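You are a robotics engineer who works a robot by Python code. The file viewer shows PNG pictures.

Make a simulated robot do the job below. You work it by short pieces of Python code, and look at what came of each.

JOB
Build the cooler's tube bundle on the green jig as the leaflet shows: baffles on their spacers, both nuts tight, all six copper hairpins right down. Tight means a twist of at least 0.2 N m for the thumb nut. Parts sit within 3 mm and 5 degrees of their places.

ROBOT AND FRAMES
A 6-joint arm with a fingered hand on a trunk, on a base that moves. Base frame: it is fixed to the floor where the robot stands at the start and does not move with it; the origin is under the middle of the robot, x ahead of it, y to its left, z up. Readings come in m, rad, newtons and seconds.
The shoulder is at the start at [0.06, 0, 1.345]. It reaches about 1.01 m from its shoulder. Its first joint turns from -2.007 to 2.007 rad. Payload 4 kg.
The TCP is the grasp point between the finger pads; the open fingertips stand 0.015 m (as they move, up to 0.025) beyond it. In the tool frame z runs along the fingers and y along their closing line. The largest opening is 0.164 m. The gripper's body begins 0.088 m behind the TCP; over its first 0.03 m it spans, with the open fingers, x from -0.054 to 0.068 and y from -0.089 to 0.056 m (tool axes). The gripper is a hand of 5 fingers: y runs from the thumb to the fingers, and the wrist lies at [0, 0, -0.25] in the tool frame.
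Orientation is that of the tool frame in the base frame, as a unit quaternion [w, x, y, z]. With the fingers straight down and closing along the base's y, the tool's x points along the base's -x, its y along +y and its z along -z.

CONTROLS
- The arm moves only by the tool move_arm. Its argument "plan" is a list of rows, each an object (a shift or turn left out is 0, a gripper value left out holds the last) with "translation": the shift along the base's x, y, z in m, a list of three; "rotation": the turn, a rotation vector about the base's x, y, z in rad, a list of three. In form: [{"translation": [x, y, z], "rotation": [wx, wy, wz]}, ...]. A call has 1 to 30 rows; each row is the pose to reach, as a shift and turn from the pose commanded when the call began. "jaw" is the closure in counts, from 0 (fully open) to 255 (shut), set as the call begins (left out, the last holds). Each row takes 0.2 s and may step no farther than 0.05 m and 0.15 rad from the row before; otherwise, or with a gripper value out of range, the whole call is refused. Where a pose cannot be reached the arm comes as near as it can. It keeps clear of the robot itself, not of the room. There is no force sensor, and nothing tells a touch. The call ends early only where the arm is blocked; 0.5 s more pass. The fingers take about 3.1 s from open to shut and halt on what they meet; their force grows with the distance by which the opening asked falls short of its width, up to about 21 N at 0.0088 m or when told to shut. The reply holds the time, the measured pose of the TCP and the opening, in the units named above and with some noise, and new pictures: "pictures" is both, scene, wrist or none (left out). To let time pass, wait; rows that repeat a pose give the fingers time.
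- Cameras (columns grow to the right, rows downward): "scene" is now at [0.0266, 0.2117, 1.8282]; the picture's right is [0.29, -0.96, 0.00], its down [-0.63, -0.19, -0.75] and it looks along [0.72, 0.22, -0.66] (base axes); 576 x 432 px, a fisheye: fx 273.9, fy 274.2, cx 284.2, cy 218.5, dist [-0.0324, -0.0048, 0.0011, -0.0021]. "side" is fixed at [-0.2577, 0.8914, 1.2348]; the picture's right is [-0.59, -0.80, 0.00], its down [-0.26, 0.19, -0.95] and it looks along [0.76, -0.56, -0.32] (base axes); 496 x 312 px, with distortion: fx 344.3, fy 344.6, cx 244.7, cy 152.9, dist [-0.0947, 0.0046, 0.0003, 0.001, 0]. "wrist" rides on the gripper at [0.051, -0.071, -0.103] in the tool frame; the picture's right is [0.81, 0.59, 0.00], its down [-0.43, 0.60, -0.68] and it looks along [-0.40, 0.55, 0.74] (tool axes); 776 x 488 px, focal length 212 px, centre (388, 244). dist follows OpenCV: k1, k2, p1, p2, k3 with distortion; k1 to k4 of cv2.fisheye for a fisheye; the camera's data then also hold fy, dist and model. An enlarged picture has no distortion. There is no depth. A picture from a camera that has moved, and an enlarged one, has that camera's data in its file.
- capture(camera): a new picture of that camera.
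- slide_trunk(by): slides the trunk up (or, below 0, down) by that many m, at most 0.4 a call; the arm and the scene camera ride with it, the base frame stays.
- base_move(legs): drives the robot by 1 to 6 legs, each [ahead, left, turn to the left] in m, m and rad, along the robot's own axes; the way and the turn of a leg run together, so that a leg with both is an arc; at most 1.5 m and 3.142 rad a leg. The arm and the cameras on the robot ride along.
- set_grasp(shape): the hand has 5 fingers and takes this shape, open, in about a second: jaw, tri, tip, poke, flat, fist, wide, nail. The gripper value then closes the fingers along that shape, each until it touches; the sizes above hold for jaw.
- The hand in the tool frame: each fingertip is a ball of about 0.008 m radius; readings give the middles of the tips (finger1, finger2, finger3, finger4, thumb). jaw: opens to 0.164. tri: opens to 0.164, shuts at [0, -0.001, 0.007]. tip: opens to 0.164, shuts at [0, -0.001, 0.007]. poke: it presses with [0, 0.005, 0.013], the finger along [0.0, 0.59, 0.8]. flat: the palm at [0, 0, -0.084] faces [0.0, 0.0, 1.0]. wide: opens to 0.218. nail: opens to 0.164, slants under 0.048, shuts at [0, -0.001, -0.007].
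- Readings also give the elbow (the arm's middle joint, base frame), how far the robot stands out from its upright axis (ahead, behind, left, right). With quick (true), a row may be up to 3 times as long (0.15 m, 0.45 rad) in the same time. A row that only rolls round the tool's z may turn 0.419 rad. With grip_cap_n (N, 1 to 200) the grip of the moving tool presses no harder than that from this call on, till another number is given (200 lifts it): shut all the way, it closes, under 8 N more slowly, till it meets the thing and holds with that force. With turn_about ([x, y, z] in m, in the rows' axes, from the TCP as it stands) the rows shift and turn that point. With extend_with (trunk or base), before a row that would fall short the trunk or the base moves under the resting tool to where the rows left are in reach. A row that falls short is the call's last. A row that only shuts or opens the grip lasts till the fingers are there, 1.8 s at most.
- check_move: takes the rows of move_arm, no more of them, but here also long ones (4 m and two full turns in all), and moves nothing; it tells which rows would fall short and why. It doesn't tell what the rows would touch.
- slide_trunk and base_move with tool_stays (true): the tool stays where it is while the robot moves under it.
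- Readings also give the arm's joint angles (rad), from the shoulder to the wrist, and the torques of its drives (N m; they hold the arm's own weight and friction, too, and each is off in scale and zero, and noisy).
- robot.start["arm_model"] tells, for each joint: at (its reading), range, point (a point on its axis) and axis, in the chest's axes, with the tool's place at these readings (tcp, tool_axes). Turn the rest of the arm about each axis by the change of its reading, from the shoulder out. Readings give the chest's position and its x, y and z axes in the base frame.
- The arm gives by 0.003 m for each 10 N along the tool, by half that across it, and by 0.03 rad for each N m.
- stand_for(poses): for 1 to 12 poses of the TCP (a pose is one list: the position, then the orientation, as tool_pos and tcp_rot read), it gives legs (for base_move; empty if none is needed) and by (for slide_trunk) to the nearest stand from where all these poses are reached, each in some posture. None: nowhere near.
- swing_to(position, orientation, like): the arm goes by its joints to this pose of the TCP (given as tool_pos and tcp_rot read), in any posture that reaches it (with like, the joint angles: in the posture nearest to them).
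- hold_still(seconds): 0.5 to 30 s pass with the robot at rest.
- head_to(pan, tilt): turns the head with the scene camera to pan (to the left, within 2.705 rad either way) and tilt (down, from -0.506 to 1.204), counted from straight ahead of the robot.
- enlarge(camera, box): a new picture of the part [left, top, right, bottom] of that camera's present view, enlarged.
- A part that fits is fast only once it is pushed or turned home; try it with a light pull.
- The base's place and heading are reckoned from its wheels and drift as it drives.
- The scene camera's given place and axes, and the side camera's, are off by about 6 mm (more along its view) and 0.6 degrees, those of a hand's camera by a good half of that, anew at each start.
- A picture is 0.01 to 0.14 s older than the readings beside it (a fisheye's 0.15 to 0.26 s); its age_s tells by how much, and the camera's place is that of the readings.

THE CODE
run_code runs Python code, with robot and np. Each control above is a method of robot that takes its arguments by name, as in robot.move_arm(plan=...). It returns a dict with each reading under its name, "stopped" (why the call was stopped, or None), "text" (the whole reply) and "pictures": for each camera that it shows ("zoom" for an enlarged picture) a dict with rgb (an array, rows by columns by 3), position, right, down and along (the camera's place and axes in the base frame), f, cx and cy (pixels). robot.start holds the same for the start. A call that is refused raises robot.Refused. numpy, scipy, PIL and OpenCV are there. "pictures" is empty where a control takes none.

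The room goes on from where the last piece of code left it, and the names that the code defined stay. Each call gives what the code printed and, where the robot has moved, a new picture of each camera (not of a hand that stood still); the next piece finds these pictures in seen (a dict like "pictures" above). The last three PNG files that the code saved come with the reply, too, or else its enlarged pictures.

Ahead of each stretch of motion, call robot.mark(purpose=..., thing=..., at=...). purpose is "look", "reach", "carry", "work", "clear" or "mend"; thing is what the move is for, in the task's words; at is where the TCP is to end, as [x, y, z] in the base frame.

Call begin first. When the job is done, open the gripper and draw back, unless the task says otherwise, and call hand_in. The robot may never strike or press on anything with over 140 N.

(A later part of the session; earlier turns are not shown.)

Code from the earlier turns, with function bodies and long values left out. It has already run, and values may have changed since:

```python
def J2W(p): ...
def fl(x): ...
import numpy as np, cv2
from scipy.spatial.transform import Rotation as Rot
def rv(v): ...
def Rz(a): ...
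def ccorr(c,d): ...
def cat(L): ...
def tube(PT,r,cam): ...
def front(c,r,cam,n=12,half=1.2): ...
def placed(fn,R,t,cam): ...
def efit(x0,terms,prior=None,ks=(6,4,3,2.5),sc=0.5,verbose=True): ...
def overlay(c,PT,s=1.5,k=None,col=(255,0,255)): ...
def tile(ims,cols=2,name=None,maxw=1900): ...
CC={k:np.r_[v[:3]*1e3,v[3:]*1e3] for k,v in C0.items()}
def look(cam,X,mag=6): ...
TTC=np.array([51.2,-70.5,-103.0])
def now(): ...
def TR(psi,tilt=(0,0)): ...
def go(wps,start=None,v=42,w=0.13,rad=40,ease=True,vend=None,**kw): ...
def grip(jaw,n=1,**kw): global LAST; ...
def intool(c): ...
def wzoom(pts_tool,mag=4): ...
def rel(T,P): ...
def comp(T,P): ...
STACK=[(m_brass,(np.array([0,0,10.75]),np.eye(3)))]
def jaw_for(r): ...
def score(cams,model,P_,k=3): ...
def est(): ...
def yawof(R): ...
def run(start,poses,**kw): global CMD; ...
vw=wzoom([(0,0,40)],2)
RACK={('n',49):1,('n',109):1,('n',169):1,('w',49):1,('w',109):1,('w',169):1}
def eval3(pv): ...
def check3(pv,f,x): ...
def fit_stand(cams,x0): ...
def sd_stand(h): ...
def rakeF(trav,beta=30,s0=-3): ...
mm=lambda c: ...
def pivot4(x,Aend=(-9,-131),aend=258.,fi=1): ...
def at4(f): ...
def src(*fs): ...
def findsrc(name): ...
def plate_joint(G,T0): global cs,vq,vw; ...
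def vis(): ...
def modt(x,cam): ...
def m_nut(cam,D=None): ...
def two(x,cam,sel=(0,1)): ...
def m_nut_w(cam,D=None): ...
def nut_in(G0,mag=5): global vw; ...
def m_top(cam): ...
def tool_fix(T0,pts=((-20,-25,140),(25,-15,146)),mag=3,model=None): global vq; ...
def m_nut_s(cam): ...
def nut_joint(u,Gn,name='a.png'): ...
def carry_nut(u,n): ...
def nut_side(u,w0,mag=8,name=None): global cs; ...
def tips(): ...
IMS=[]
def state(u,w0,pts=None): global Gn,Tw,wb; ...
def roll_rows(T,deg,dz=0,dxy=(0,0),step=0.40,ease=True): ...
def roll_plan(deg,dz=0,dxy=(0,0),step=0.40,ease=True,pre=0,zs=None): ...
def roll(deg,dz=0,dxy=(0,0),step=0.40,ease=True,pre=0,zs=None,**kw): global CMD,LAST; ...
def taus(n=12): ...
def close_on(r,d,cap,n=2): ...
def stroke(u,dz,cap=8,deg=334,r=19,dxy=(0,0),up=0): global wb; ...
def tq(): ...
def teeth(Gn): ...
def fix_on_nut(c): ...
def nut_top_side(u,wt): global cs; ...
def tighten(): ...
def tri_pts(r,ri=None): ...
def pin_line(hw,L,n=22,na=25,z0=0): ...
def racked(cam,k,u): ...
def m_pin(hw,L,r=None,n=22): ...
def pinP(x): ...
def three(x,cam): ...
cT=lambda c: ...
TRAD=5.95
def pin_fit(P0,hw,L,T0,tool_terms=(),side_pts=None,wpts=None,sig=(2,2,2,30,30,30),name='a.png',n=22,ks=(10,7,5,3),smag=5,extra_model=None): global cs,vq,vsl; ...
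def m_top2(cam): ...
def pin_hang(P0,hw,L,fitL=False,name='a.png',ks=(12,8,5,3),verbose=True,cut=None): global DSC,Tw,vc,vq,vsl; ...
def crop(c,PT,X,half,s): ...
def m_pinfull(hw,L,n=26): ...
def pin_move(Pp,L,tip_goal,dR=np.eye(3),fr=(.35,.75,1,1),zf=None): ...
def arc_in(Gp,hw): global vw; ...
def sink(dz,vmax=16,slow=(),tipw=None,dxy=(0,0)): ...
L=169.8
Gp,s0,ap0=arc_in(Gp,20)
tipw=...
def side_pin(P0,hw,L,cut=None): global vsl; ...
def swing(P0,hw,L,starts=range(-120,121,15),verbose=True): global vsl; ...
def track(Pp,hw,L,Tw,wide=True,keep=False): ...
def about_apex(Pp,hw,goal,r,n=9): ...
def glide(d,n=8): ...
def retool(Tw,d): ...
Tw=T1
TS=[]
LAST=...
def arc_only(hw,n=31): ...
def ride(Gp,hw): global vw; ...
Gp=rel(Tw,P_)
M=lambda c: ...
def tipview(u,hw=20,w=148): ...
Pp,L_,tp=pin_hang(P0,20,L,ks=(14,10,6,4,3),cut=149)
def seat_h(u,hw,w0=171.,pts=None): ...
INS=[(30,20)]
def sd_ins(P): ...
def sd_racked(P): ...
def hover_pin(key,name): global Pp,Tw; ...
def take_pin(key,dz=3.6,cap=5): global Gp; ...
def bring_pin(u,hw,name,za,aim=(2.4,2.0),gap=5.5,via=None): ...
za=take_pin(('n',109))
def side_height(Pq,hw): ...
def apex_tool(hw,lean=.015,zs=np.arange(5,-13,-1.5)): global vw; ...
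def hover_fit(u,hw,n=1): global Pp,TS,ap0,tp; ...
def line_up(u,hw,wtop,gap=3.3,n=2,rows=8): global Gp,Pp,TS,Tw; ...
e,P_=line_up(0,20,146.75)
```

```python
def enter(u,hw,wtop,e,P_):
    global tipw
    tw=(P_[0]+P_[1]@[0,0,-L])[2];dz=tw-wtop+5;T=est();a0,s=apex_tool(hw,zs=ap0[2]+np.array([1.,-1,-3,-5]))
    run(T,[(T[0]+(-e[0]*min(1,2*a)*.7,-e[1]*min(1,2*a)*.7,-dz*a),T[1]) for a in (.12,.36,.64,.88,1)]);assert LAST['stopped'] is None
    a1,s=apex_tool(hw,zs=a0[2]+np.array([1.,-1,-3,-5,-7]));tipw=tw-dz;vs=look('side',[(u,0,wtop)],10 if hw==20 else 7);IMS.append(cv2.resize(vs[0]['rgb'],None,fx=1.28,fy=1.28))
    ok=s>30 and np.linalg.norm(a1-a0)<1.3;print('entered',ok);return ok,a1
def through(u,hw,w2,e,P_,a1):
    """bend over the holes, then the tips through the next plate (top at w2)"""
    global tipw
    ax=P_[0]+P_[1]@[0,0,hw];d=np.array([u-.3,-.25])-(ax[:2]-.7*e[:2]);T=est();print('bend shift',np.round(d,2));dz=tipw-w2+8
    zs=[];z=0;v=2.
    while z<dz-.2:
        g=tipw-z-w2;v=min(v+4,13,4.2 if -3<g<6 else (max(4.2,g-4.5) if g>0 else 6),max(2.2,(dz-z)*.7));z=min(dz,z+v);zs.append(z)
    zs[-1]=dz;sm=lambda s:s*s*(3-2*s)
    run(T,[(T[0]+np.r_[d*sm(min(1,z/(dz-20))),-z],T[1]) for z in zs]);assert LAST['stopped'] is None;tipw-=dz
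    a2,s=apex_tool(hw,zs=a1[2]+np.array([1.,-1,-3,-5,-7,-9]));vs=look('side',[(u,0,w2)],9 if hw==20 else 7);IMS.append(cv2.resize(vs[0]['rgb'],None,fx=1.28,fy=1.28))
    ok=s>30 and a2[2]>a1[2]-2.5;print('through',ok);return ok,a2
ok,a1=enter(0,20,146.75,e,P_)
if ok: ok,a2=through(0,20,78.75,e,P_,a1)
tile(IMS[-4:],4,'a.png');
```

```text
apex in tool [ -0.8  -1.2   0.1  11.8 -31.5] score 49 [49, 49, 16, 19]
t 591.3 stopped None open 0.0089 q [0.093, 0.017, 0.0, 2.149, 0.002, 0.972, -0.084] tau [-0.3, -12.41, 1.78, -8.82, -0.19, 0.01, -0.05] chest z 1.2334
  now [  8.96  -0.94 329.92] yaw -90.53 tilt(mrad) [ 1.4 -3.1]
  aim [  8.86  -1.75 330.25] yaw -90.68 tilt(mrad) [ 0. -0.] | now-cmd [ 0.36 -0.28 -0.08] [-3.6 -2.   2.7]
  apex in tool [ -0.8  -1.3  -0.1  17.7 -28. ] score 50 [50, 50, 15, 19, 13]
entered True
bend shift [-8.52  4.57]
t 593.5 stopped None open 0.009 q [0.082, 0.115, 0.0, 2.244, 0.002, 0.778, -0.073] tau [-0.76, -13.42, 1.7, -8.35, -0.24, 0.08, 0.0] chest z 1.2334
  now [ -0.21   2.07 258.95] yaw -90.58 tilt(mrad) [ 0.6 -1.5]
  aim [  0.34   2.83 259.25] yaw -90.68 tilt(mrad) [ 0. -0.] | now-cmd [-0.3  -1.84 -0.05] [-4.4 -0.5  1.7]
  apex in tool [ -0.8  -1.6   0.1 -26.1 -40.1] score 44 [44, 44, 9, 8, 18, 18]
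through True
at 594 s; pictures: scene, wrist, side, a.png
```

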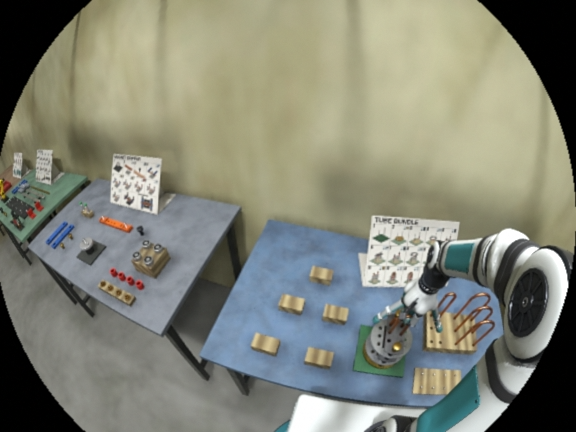

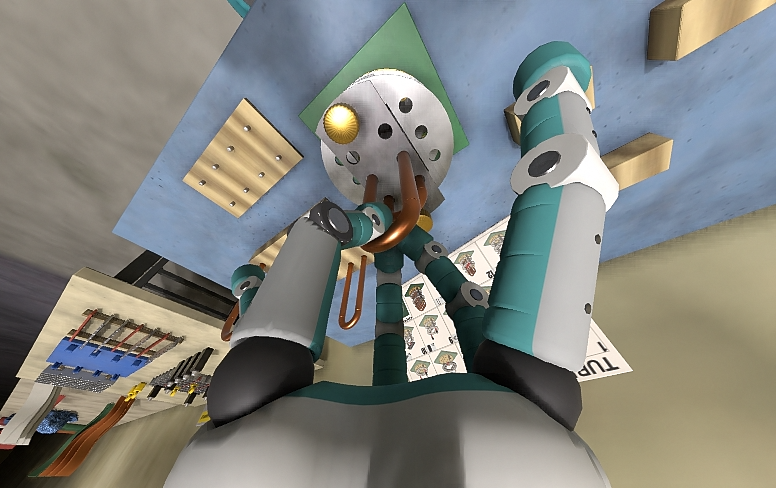

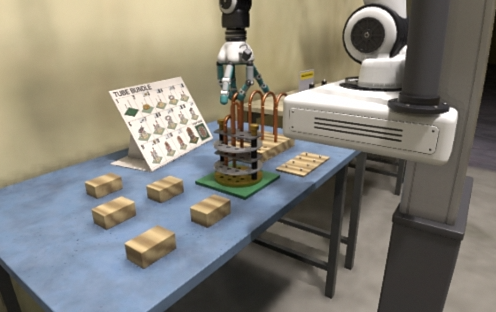

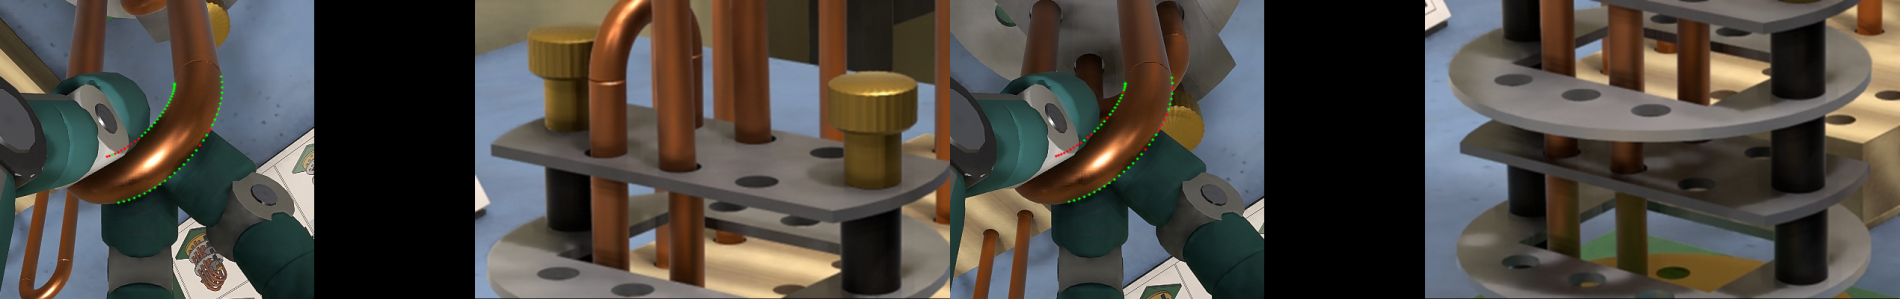

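```python
def home(u,hw,name,wrel):
    T=est();go([((T[0][0],T[0][1],wrel),T[1])],start=T,v=14);assert LAST['stopped'] is None
    robot.mark(purpose='clear',thing=name,at=fl(J2W((u,0,wrel+40))))
    grip(jaw_for(17.5),n=2);h=seat_h(u,hw);return h
h=home(0,20,'second narrow hairpin',200.5)
tile([IMS[-1],wzoom([(0,0,8)],3.5)[0]['rgb']],2,'a.png');
```

```text
t 595.2 stopped None open 0.009 q [0.084, 0.248, 0.0, 2.267, 0.003, 0.623, -0.077] tau [-0.7, -15.49, 1.74, -6.46, -0.17, 0.04, -0.03] chest z 1.2334
  now [  0.62   2.96 199.23] yaw -90.53 tilt(mrad) [ 2.1 -1. ]
  aim [  0.32   2.82 200.5 ] yaw -90.68 tilt(mrad) [ 0. -0.] | now-cmd [ 0.54 -0.95 -1.02] [-2.9  0.   2.5]
t 596.9 stopped None open 0.0196 q [0.084, 0.246, 0.0, 2.267, 0.003, 0.625, -0.077] tau [-0.39, -14.6, 1.66, -6.61, -0.18, 0.06, -0.06] chest z 1.2334
  tips [[109.2, -36.0, -8.2], [10.6, 14.0, 7.5], [-10.3, 14.1, 6.6], [-107.1, -34.6, -4.8], [-0.3, -17.7, 6.6]] r [115.   17.6  17.5 112.6  17.7]
  arc centre w 171.51 sideways -0.87 score 52 [52, 50, 50, 49, 29, 23, 25, 18, 18]
at 597 s; pictures: scene, wrist, side, a.png
```

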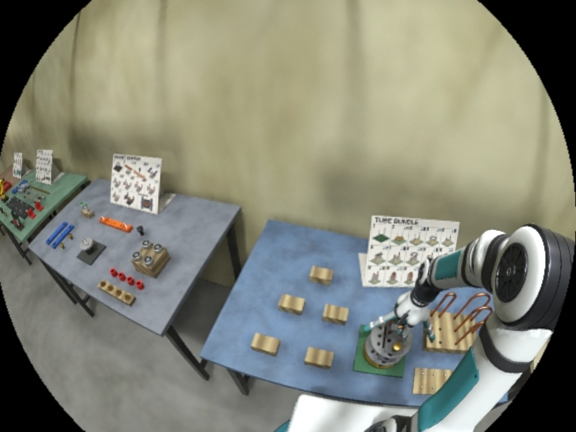

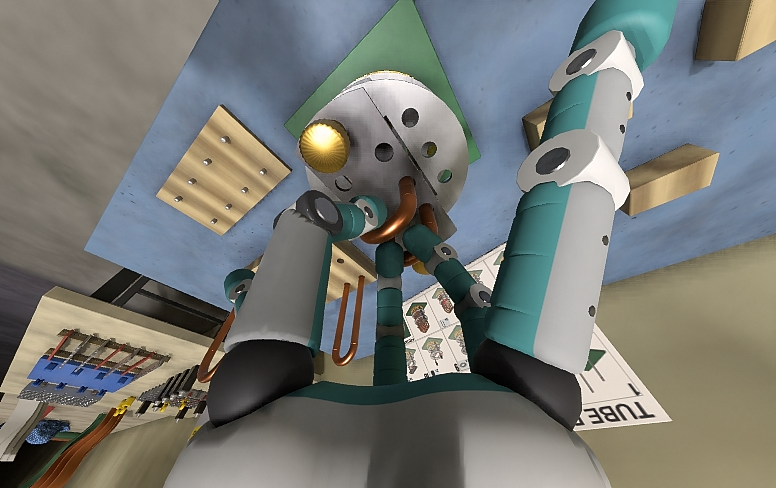

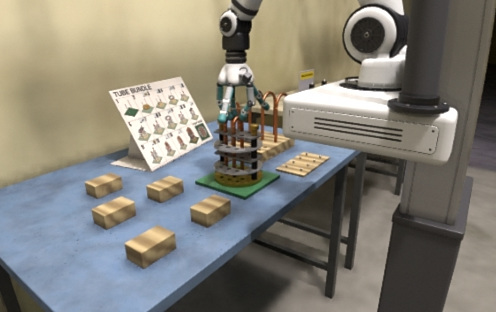

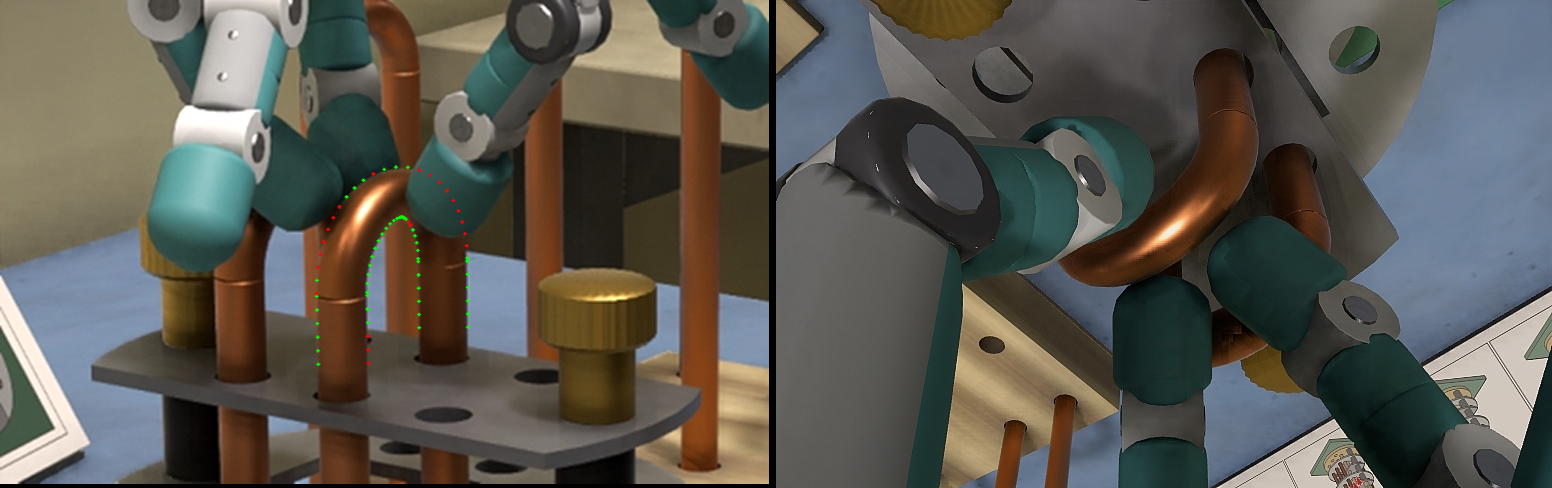

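```python
INS.append((0,20))
hover_pin(('n',169),'third narrow hairpin');assert np.linalg.norm(Tw[0][:2]-Pp[0][:2])<5
print([seat_h(u,20) for u in (30,0)])
za=take_pin(('n',169),dz=3.8);print(za)
bring_pin(-30,20,'third narrow hairpin into the near row',1.0,aim=(6.0,0.5),gap=6.5)
hover_fit(-30,20,n=1)
```

```text
clearance (np.float64(14.1), 'racked', 'f2.2')
t 600.6 stopped None open 0.0259 q [0.41, 0.714, 0.0, 1.482, -0.002, 0.944, -0.407] tau [-0.13, -24.6, 1.6, -8.3, -0.19, -0.01, -0.08] chest z 1.2332
  now [ 170.   -209.26  205.97] yaw -90.05 tilt(mrad) [-1.6  1.3]
  aim [ 171.13 -210.39  208.71] yaw -90.00 tilt(mrad) [0. 0.] | now-cmd [-0.9   0.04 -2.5 ] [-6.6  2.3 -0.9]
 fit: [(79, 93, 0.38), (85, 97, 0.18), (79, 93, 0.17), (45, 45, 0.03)]
  pin [ 170.46 -210.79  162.72] yaw(mrad) 1.8 tilt(mrad) [2.3 1.5] [0.16 0.2  0.1  1.57 1.39 1.71]
  tool [ 171.83 -209.86  208.52] yaw -89.95 tilt(mrad) [-2.4 -3.3] apex in tool [-0.91 -1.43 25.8 ]
  arc centre w 170.99 sideways 0.02 score 57 [57, 57, 57, 57, 57, 17, 17, 16, 13]
  arc centre w 171.56 sideways -0.82 score 52 [50, 50, 49, 50, 52, 19, 23, 23, 19]
[np.float64(170.98866882992303), np.float64(171.56345191751836)]
t 601.6 stopped None open 0.0259 q [0.412, 0.749, 0.0, 1.48, -0.002, 0.911, -0.408] tau [0.32, -24.3, 1.54, -8.71, -0.18, -0.01, -0.1] chest z 1.2332
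  now [ 170.31 -210.55  186.9 ] yaw -89.98 tilt(mrad) [-2.5  0. ]
  aim [ 171.39 -210.84  186.52] yaw -90.00 tilt(mrad) [0. 0.] | now-cmd [-0.15 -0.27  0.44] [-7.5  1.   0.4]
  ride [ -0.1  -0.5  -2.  -27.9] score 61 [np.int64(61), np.int64(61), np.int64(19), np.int64(14), np.int64(11), np.int64(15), np.int64(10), np.int64(10), np.int64(10), np.int64(14), np.int64(14), np.int64(12)]
t 603.1 stopped None open 0.0085 q [0.412, 0.749, 0.0, 1.482, -0.002, 0.909, -0.408] tau [-0.31, -25.55, 1.81, -9.0, -0.2, 0.1, -0.05] chest z 1.2332
  tips [[99.7, -33.3, 0.0], [6.4, 7.5, 6.7], [-7.5, 9.1, 4.8], [-103.0, -34.3, -2.8], [0.3, -8.0, 5.5]] r [105.1   9.9  11.8 108.6   8. ]
  ride [-0.2 -0.2 11.6 -5.7] score 50 [np.int64(12), np.int64(17), np.int64(18), np.int64(13), np.int64(16), np.int64(12), np.int64(18), np.int64(20), np.int64(50), np.int64(50), np.int64(50), np.int64(21)]
Traceback (most recent call last):
  File "code215", line 4, in <module>
    za=take_pin(('n',169),dz=3.8);print(za)
  File "code209", line 6, in take_pin
    grip(jaw_for(9.5),grip_cap_n=cap);rz,s=ride(Gp,hw);assert s>28 and -2<rz<3;RACK.pop(key);return dz-rz
                                                              ^^^^^^^^^^^^^^^^
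AssertionError
at 603 s; pictures: scene, wrist, side, a.png
```

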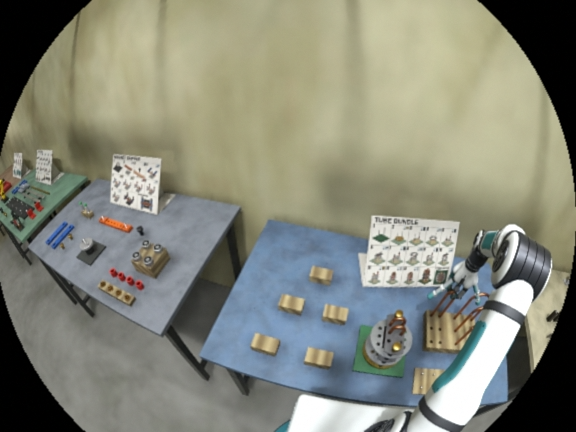

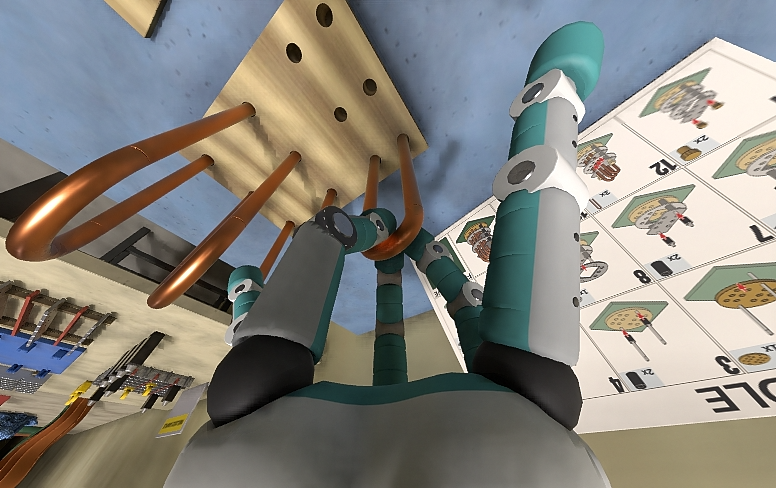

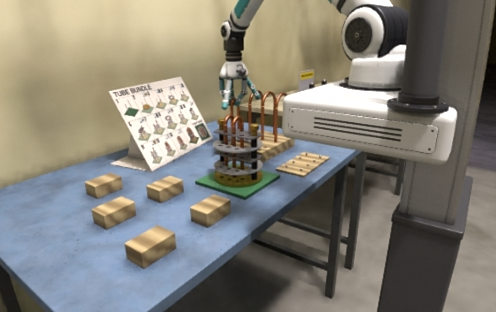

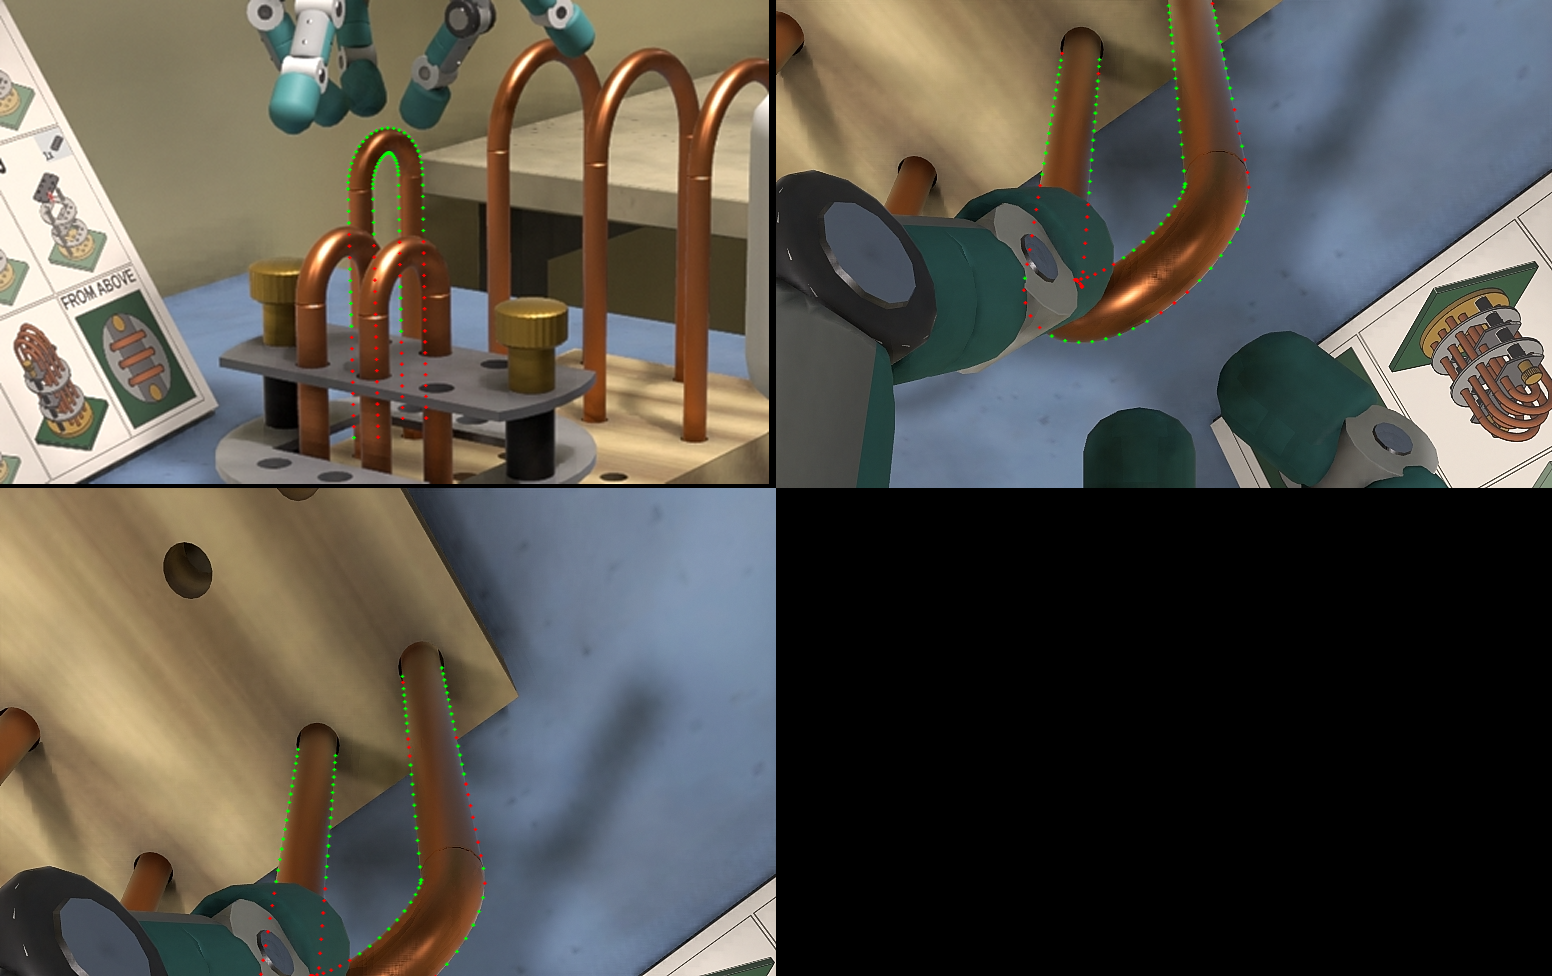

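```python
robot.mark(purpose='mend',thing='third narrow hairpin, gripped anew',at=fl(J2W((171.4,-210.8,182.5))))
T=est();run(T,[(T[0]+(0,0,-z),T[1]) for z in (1.5,3.2,4)],jaw=jaw_for(17.5))
a0,s=apex_tool(20,lean=0,zs=np.arange(6,-9,-2.));assert s>35 and -.5<a0[2]<4
grip(jaw_for(10),grip_cap_n=3.5)
a1,s=apex_tool(20,lean=0,zs=np.arange(5,-11,-2.))
tile(IMS[-2:],2,'a.png');
```

```text
t 604.3 stopped None open 0.0178 q [0.412, 0.754, 0.0, 1.484, -0.002, 0.902, -0.41] tau [-0.47, -24.53, 1.52, -8.49, -0.24, 0.07, -0.03] chest z 1.2333
  now [ 170.59 -210.39  182.38] yaw -89.99 tilt(mrad) [-1.2 -0.6]
  aim [ 171.48 -211.45  183.03] yaw -90.00 tilt(mrad) [0. 0.] | now-cmd [ 0.13 -0.12 -0.08] [-6.2  0.4  0.2]
  apex in tool [  0.5  -1.4   1.  -21.2  -5.4] score 61 [17, 60, 61, 61, 22, 14, 21, 11]
t 606.0 stopped None open 0.0066 q [0.412, 0.754, 0.0, 1.485, -0.002, 0.901, -0.41] tau [-0.27, -25.71, 1.91, -8.43, -0.21, 0.1, -0.08] chest z 1.2332
  tips [[105.6, -35.5, -5.2], [6.6, 8.6, 7.0], [-6.1, 9.8, 7.4], [-105.5, -35.8, -5.9], [-0.5, -11.1, 7.1]] r [111.4  10.8  11.5 111.4  11.1]
  apex in tool [  0.3  -1.4   0.6 -27.9  -8.1] score 50 [35, 47, 50, 50, 16, 12, 15, 8]
at 606 s; pictures: scene, wrist, side, a.png
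```

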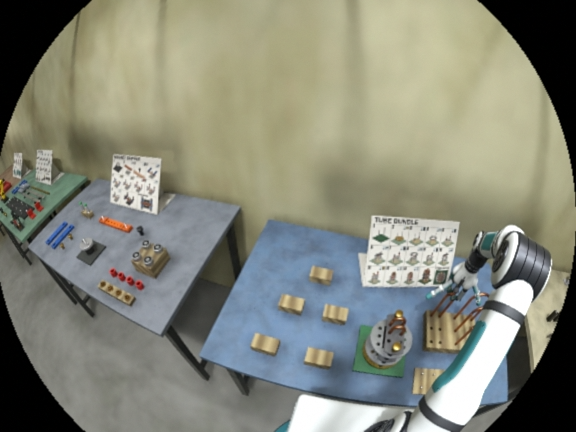

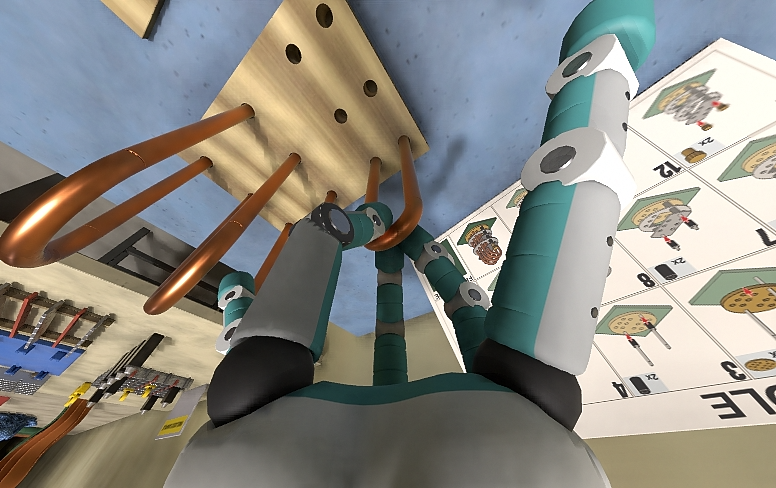

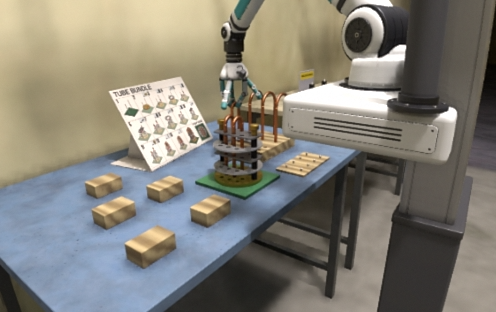

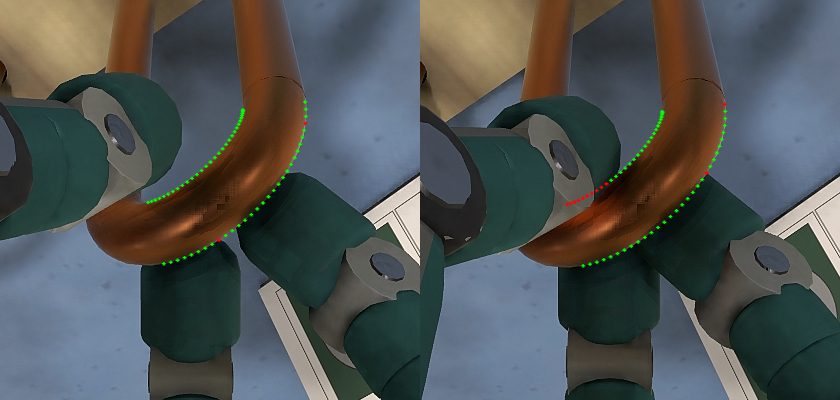

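```python
RACK.pop(('n',169))
bring_pin(-30,20,'third narrow hairpin into the near row',0.6,aim=(6.0,0.5),gap=7.5)
hover_fit(-30,20,n=1)
```

```text
27 19.0
t 612.3 stopped None open 0.0068 q [0.096, -0.093, 0.0, 2.229, 0.002, 1.005, -0.096] tau [-0.57, -10.42, 1.89, -9.63, -0.22, 0.14, 0.0] chest z 1.2331
  now [-25.85  -0.01 342.71] yaw -89.95 tilt(mrad) [1.  1.6]
  aim [-24.     0.5  344.65] yaw -90.00 tilt(mrad) [0. 0.] | now-cmd [-0.82 -1.69 -1.38] [-4.   2.6  0.9]
[[100.9, -33.7, -1.2], [5.8, 9.0, 7.5], [-6.6, 9.3, 6.8], [-100.2, -32.5, -0.6], [-0.1, -11.0, 6.1]]
  apex in tool [  0.2  -0.8   0.7 -12.1 -18.1] score 53 [35, 53, 51, 51, 51, 49, 12, 11, 7, 10, 10, 8]
  t 612.3 score 179 bend 2.91 tips 0.22 w 154.93 lean 15.8
 fit: [(48, 69, 0.64), (73, 84, 0.53), (90, 90, 0.15), (123, 131, 0.21), (84, 134, 0.8), (220, 240, 0.31), (118, 144, 0.47), (196, 235, 0.36), (157, 158, 0.24)]
  tool [-23.98  -1.51 344.31] yaw -89.93 tilt(mrad) [7.3 4.4] minus est [ 0.8  -2.05 -0.02] head [ 1.3  0.2 -1.2  0.4 -1.6  0.4]
  pin [-26.    -0.73 324.54] yaw(mrad) 10.5 tilt(mrad) [ 2.7 20.8] L 169.80 [0.08 0.1  0.06 0.51 0.45 1.03 0.02]
  tips [[-29.75, 19.73, 154.84], [-29.33, -20.27, 154.72]] apex in tool [ 0.74 -1.6  -0.22]
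  t 612.3 score 77 tips (-28.85 -0.69) yaw 4
  t 612.3 score 76 tips (-28.77 0.51) yaw 4
[-28.81  -0.09 154.77]
at 613 s; pictures: scene, wrist, side, a.png, b.png
```

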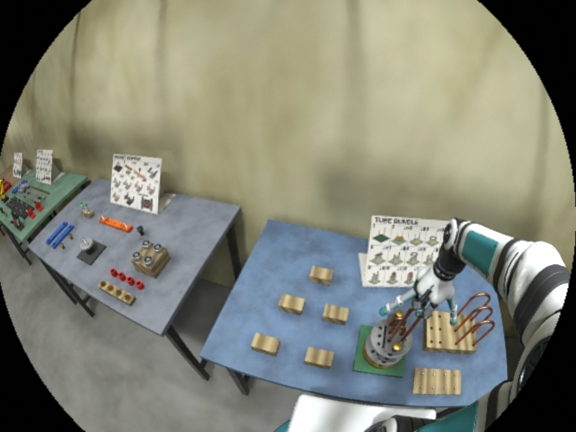

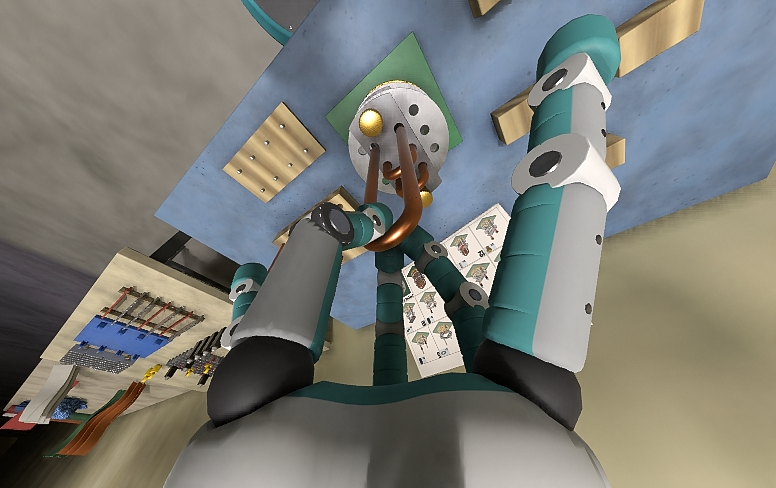

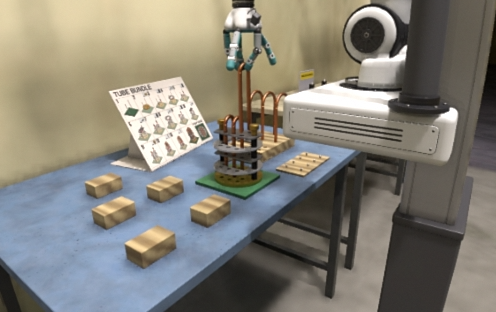

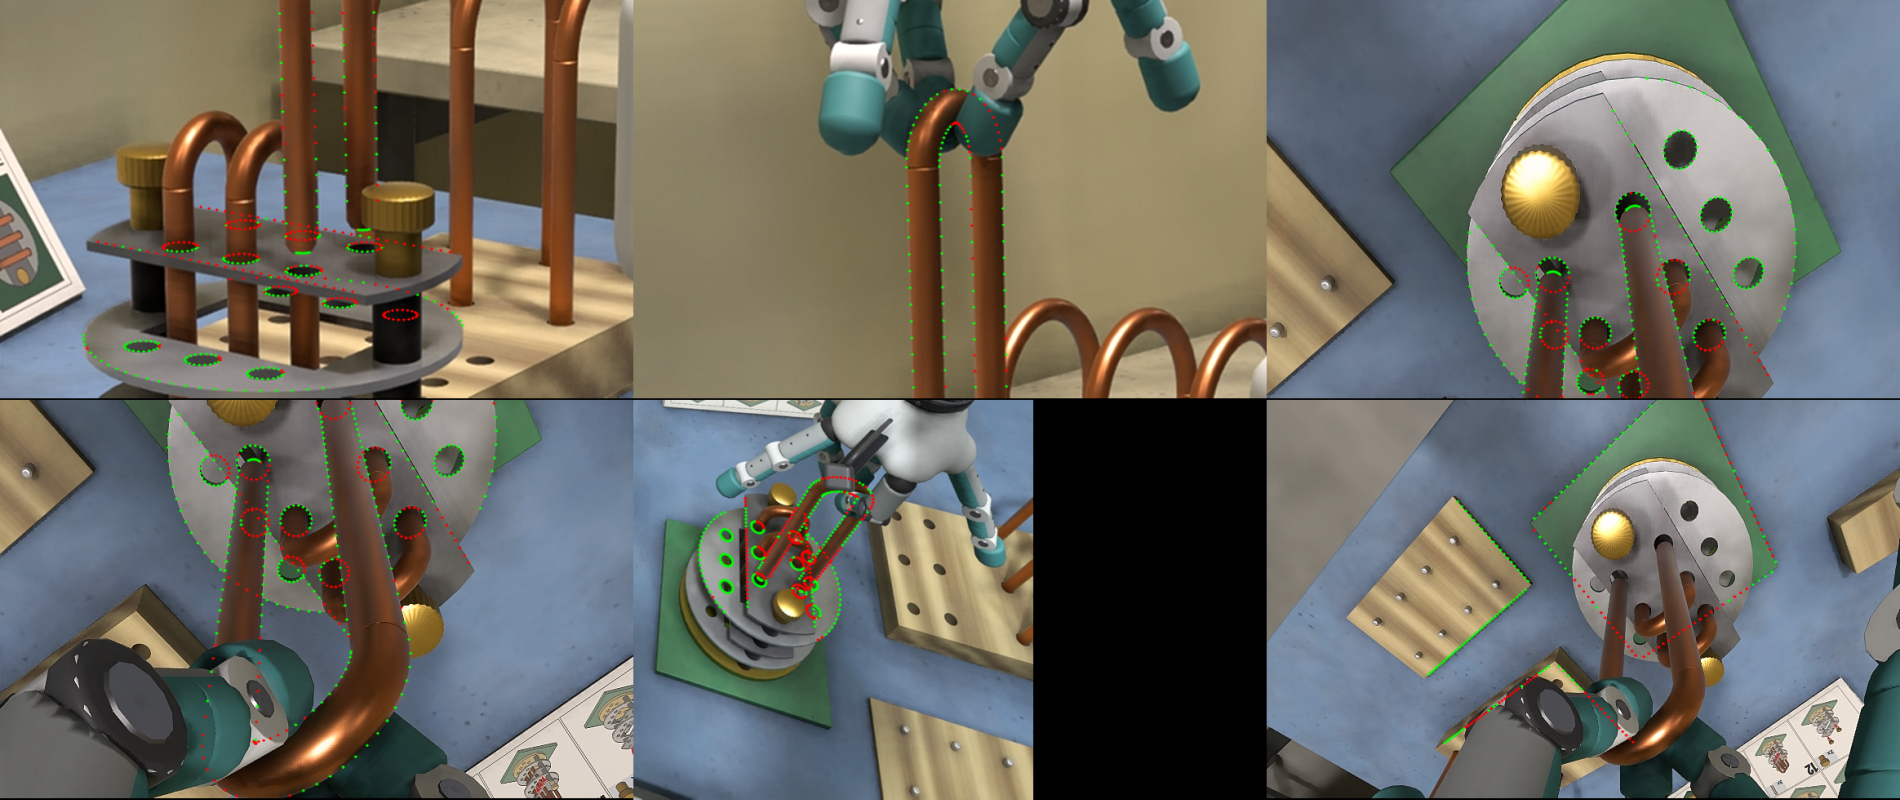

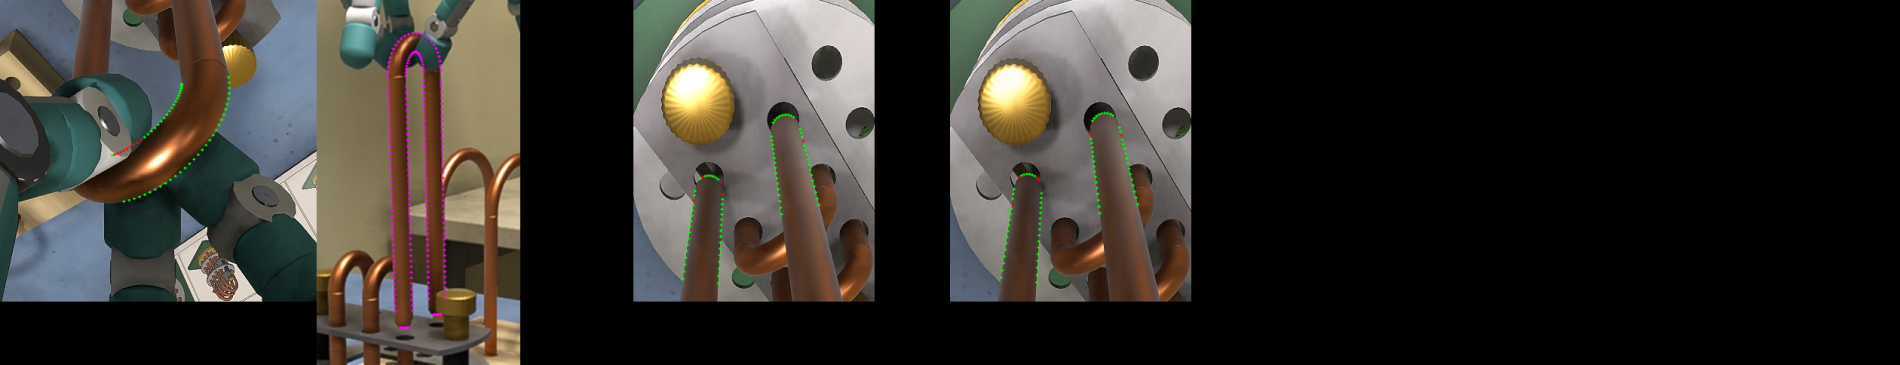

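```python
def run_in(u,hw,e,P_,name,wrel):
    w1,w2=(146.75,78.75) if hw==20 else (112.75,44.75)
    ok,a1=enter(u,hw,w1,e,P_);n=2
    if ok: ok,a2=through(u,hw,w2,e,P_,a1);n=4
    if ok: h=home(u,hw,name,wrel);n=5
    tile(IMS[-n:],3,'a.png');return ok
tm=np.mean(TS+[tp.mean(0)],0);e=(tm-(-30,-.3,0))/.8;print(e)
run_in(-30,20,e,Pp,'third narrow hairpin',200.5)
```

```text
[  1.183    0.1868 193.4659]
  apex in tool [  0.2  -0.9   0.7 -15.7 -16.2] score 52 [52, 52, 52, 12]
t 614.2 stopped None open 0.0069 q [0.096, -0.077, 0.0, 2.246, 0.002, 0.972, -0.096] tau [-0.62, -10.62, 1.7, -9.33, -0.19, 0.01, -0.03] chest z 1.2331
  now [-25.61   0.71 330.72] yaw -89.94 tilt(mrad) [1.8 2.3]
  aim [-25.61   0.4  331.3 ] yaw -90.00 tilt(mrad) [0. 0.] | now-cmd [ 0.25 -0.84 -0.33] [-3.2  3.3  1.1]
  apex in tool [  0.2  -1.    0.5 -12.7 -19.3] score 53 [53, 53, 53, 12, 8]
entered True
bend shift [-3.89  0.66]
t 616.7 stopped None open 0.0068 q [0.094, 0.045, 0.0, 2.33, 0.003, 0.766, -0.094] tau [0.14, -12.78, 1.63, -7.93, -0.12, 0.18, -0.09] chest z 1.2331
  now [-30.49   1.96 259.21] yaw -90.05 tilt(mrad) [0.9 0.3]
  aim [-29.5    1.06 260.3 ] yaw -90.00 tilt(mrad) [0. 0.] | now-cmd [-0.75 -0.27 -0.94] [-4.3  1.3 -0.8]
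  apex in tool [  0.6  -1.9  -0.8  -7.  -18.1] score 48 [47, 48, 20, 19, 14, 12]
through True
t 619.0 stopped None open 0.0068 q [0.093, 0.187, 0.0, 2.358, 0.003, 0.599, -0.094] tau [-0.84, -13.68, 1.89, -6.77, -0.28, 0.09, -0.01] chest z 1.2331
  now [-30.     1.98 198.98] yaw -90.00 tilt(mrad) [1.4 1.7]
  aim [-29.5    1.05 200.5 ] yaw -90.00 tilt(mrad) [0. 0.] | now-cmd [-0.26 -0.23 -1.28] [-3.6  2.7 -0.1]
t 620.7 stopped None open 0.0189 q [0.093, 0.185, 0.0, 2.358, 0.003, 0.6, -0.094] tau [-0.41, -12.86, 1.8, -6.28, -0.18, 0.09, -0.06] chest z 1.2332
  tips [[112.4, -35.4, -9.6], [10.1, 13.7, 6.1], [-11.7, 14.1, 6.9], [-111.7, -37.0, -9.9], [-0.1, -16.7, 7.3]] r [117.8  17.   18.3 117.7  16.7]
  arc centre w 171.03 sideways 0.03 score 41 [41, 41, 41, 41, 25, 17, 17, 20, 21]
at 621 s; pictures: scene, wrist, side, a.png
```

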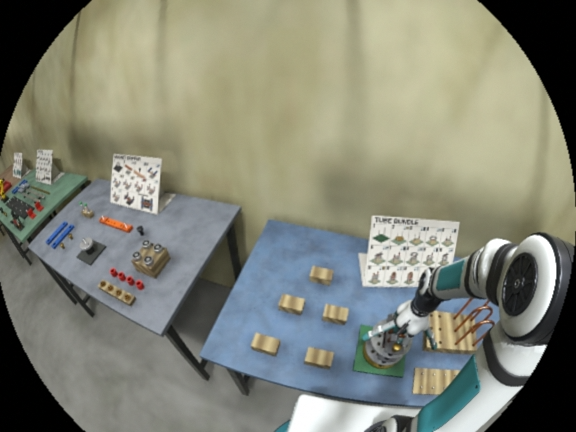

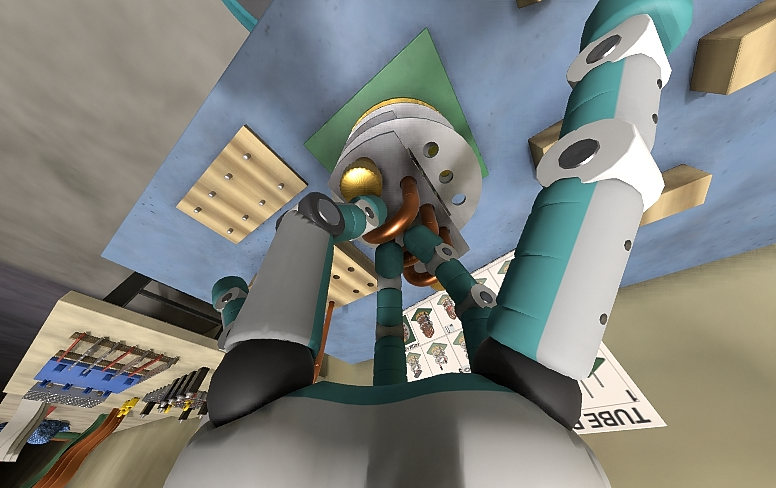

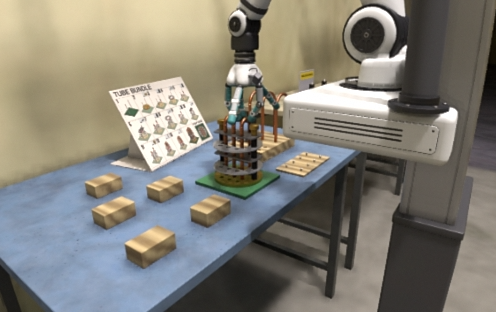

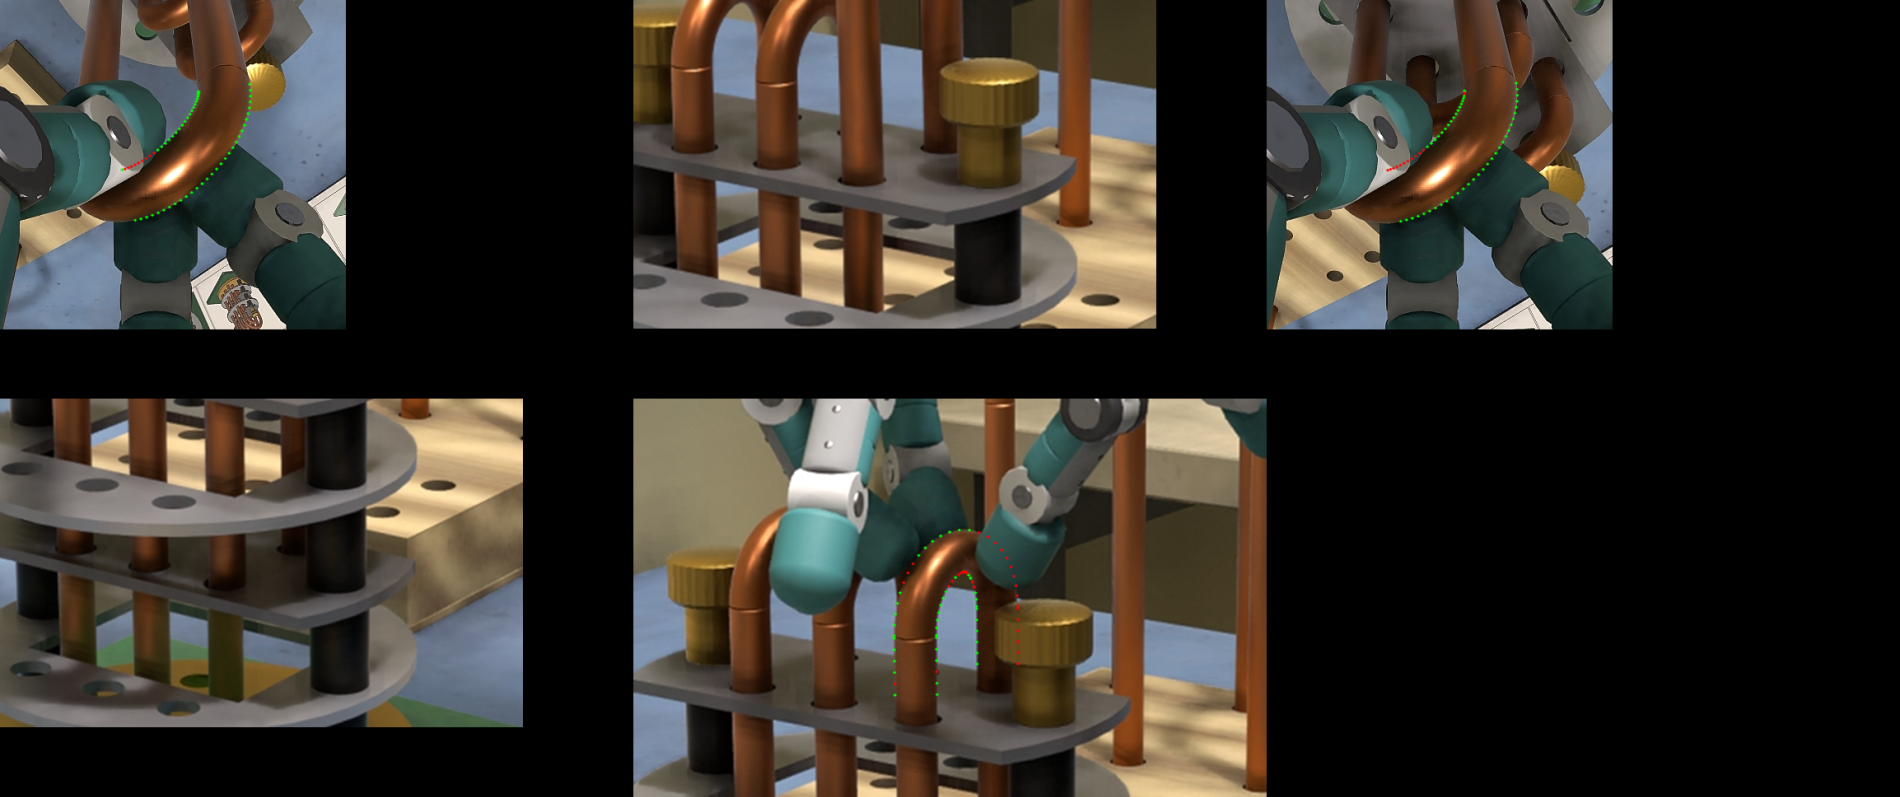

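```python
INS.append((-30,20))
def take_pin(key,dz=1.2):
    hw=20 if key[0]=='n' else 45;ax=Pp[0]+Pp[1]@[0,0,hw];tg=ax+(1.0,0,dz);T=est()
    go([((tg[0],tg[1],tg[2]+12),T[1]),(tg,T[1])],start=(Tw[0],T[1]),v=11,rad=4);assert LAST['stopped'] is None
    a0,s=apex_tool(hw,lean=0,zs=np.arange(6,-7,-2.));assert s>30 and -1.5<a0[2]<3.3 and abs(a0[0])<3
    grip(jaw_for(10),grip_cap_n=3.5);a1,s=apex_tool(hw,lean=0,zs=np.arange(5,-11,-2.));tile(IMS[-2:],2,'c.png');assert s>28 and -2.5<a1[2]<3.3;RACK.pop(key);return a1[2]
def bring_wide(u,name,za,aim=(4.0,1.2)):
    T=est();a=u+aim[0];bring_pin(u,45,name,za,aim=aim,gap=42,via=[((a+(T[0][0]-a)*.3,-250,385),T[1]),((a,-130,426),T[1]),((a,aim[1],426),T[1])])
hover_pin(('w',49),'first wide hairpin');assert np.linalg.norm(Tw[0][:2]-Pp[0][:2])<5
```

```text
clearance (np.float64(13.5), 'racked', 'f2.2')
t 624.7 stopped None open 0.0268 q [0.716, 0.611, 0.0, 1.583, 0.002, 0.948, -0.716] tau [-0.78, -22.95, 1.71, -8.67, -0.24, 0.02, -0.03] chest z 1.2343
  now [  50.75 -350.11  233.24] yaw -89.94 tilt(mrad) [3.4 0.8]
  aim [  51.2 -350.3  233.6] yaw -90.00 tilt(mrad) [0. 0.] | now-cmd [-0.21 -0.97 -0.11] [-1.6  1.8  1.1]
 fit: [(107, 115, 0.25), (57, 74, 0.44), (76, 95, 0.26), (58, 71, 0.06)]
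  pin [  50.39 -350.42  162.71] yaw(mrad) -1.6 tilt(mrad) [-4.  -0.6] [0.13 0.23 0.12 1.29 1.08 0.96]
  tool [  53.32 -350.    233.85] yaw -89.95 tilt(mrad) [-1.   1.6] apex in tool [-0.21 -2.91 26.15]
at 625 s; pictures: scene, wrist, side, a.png
```

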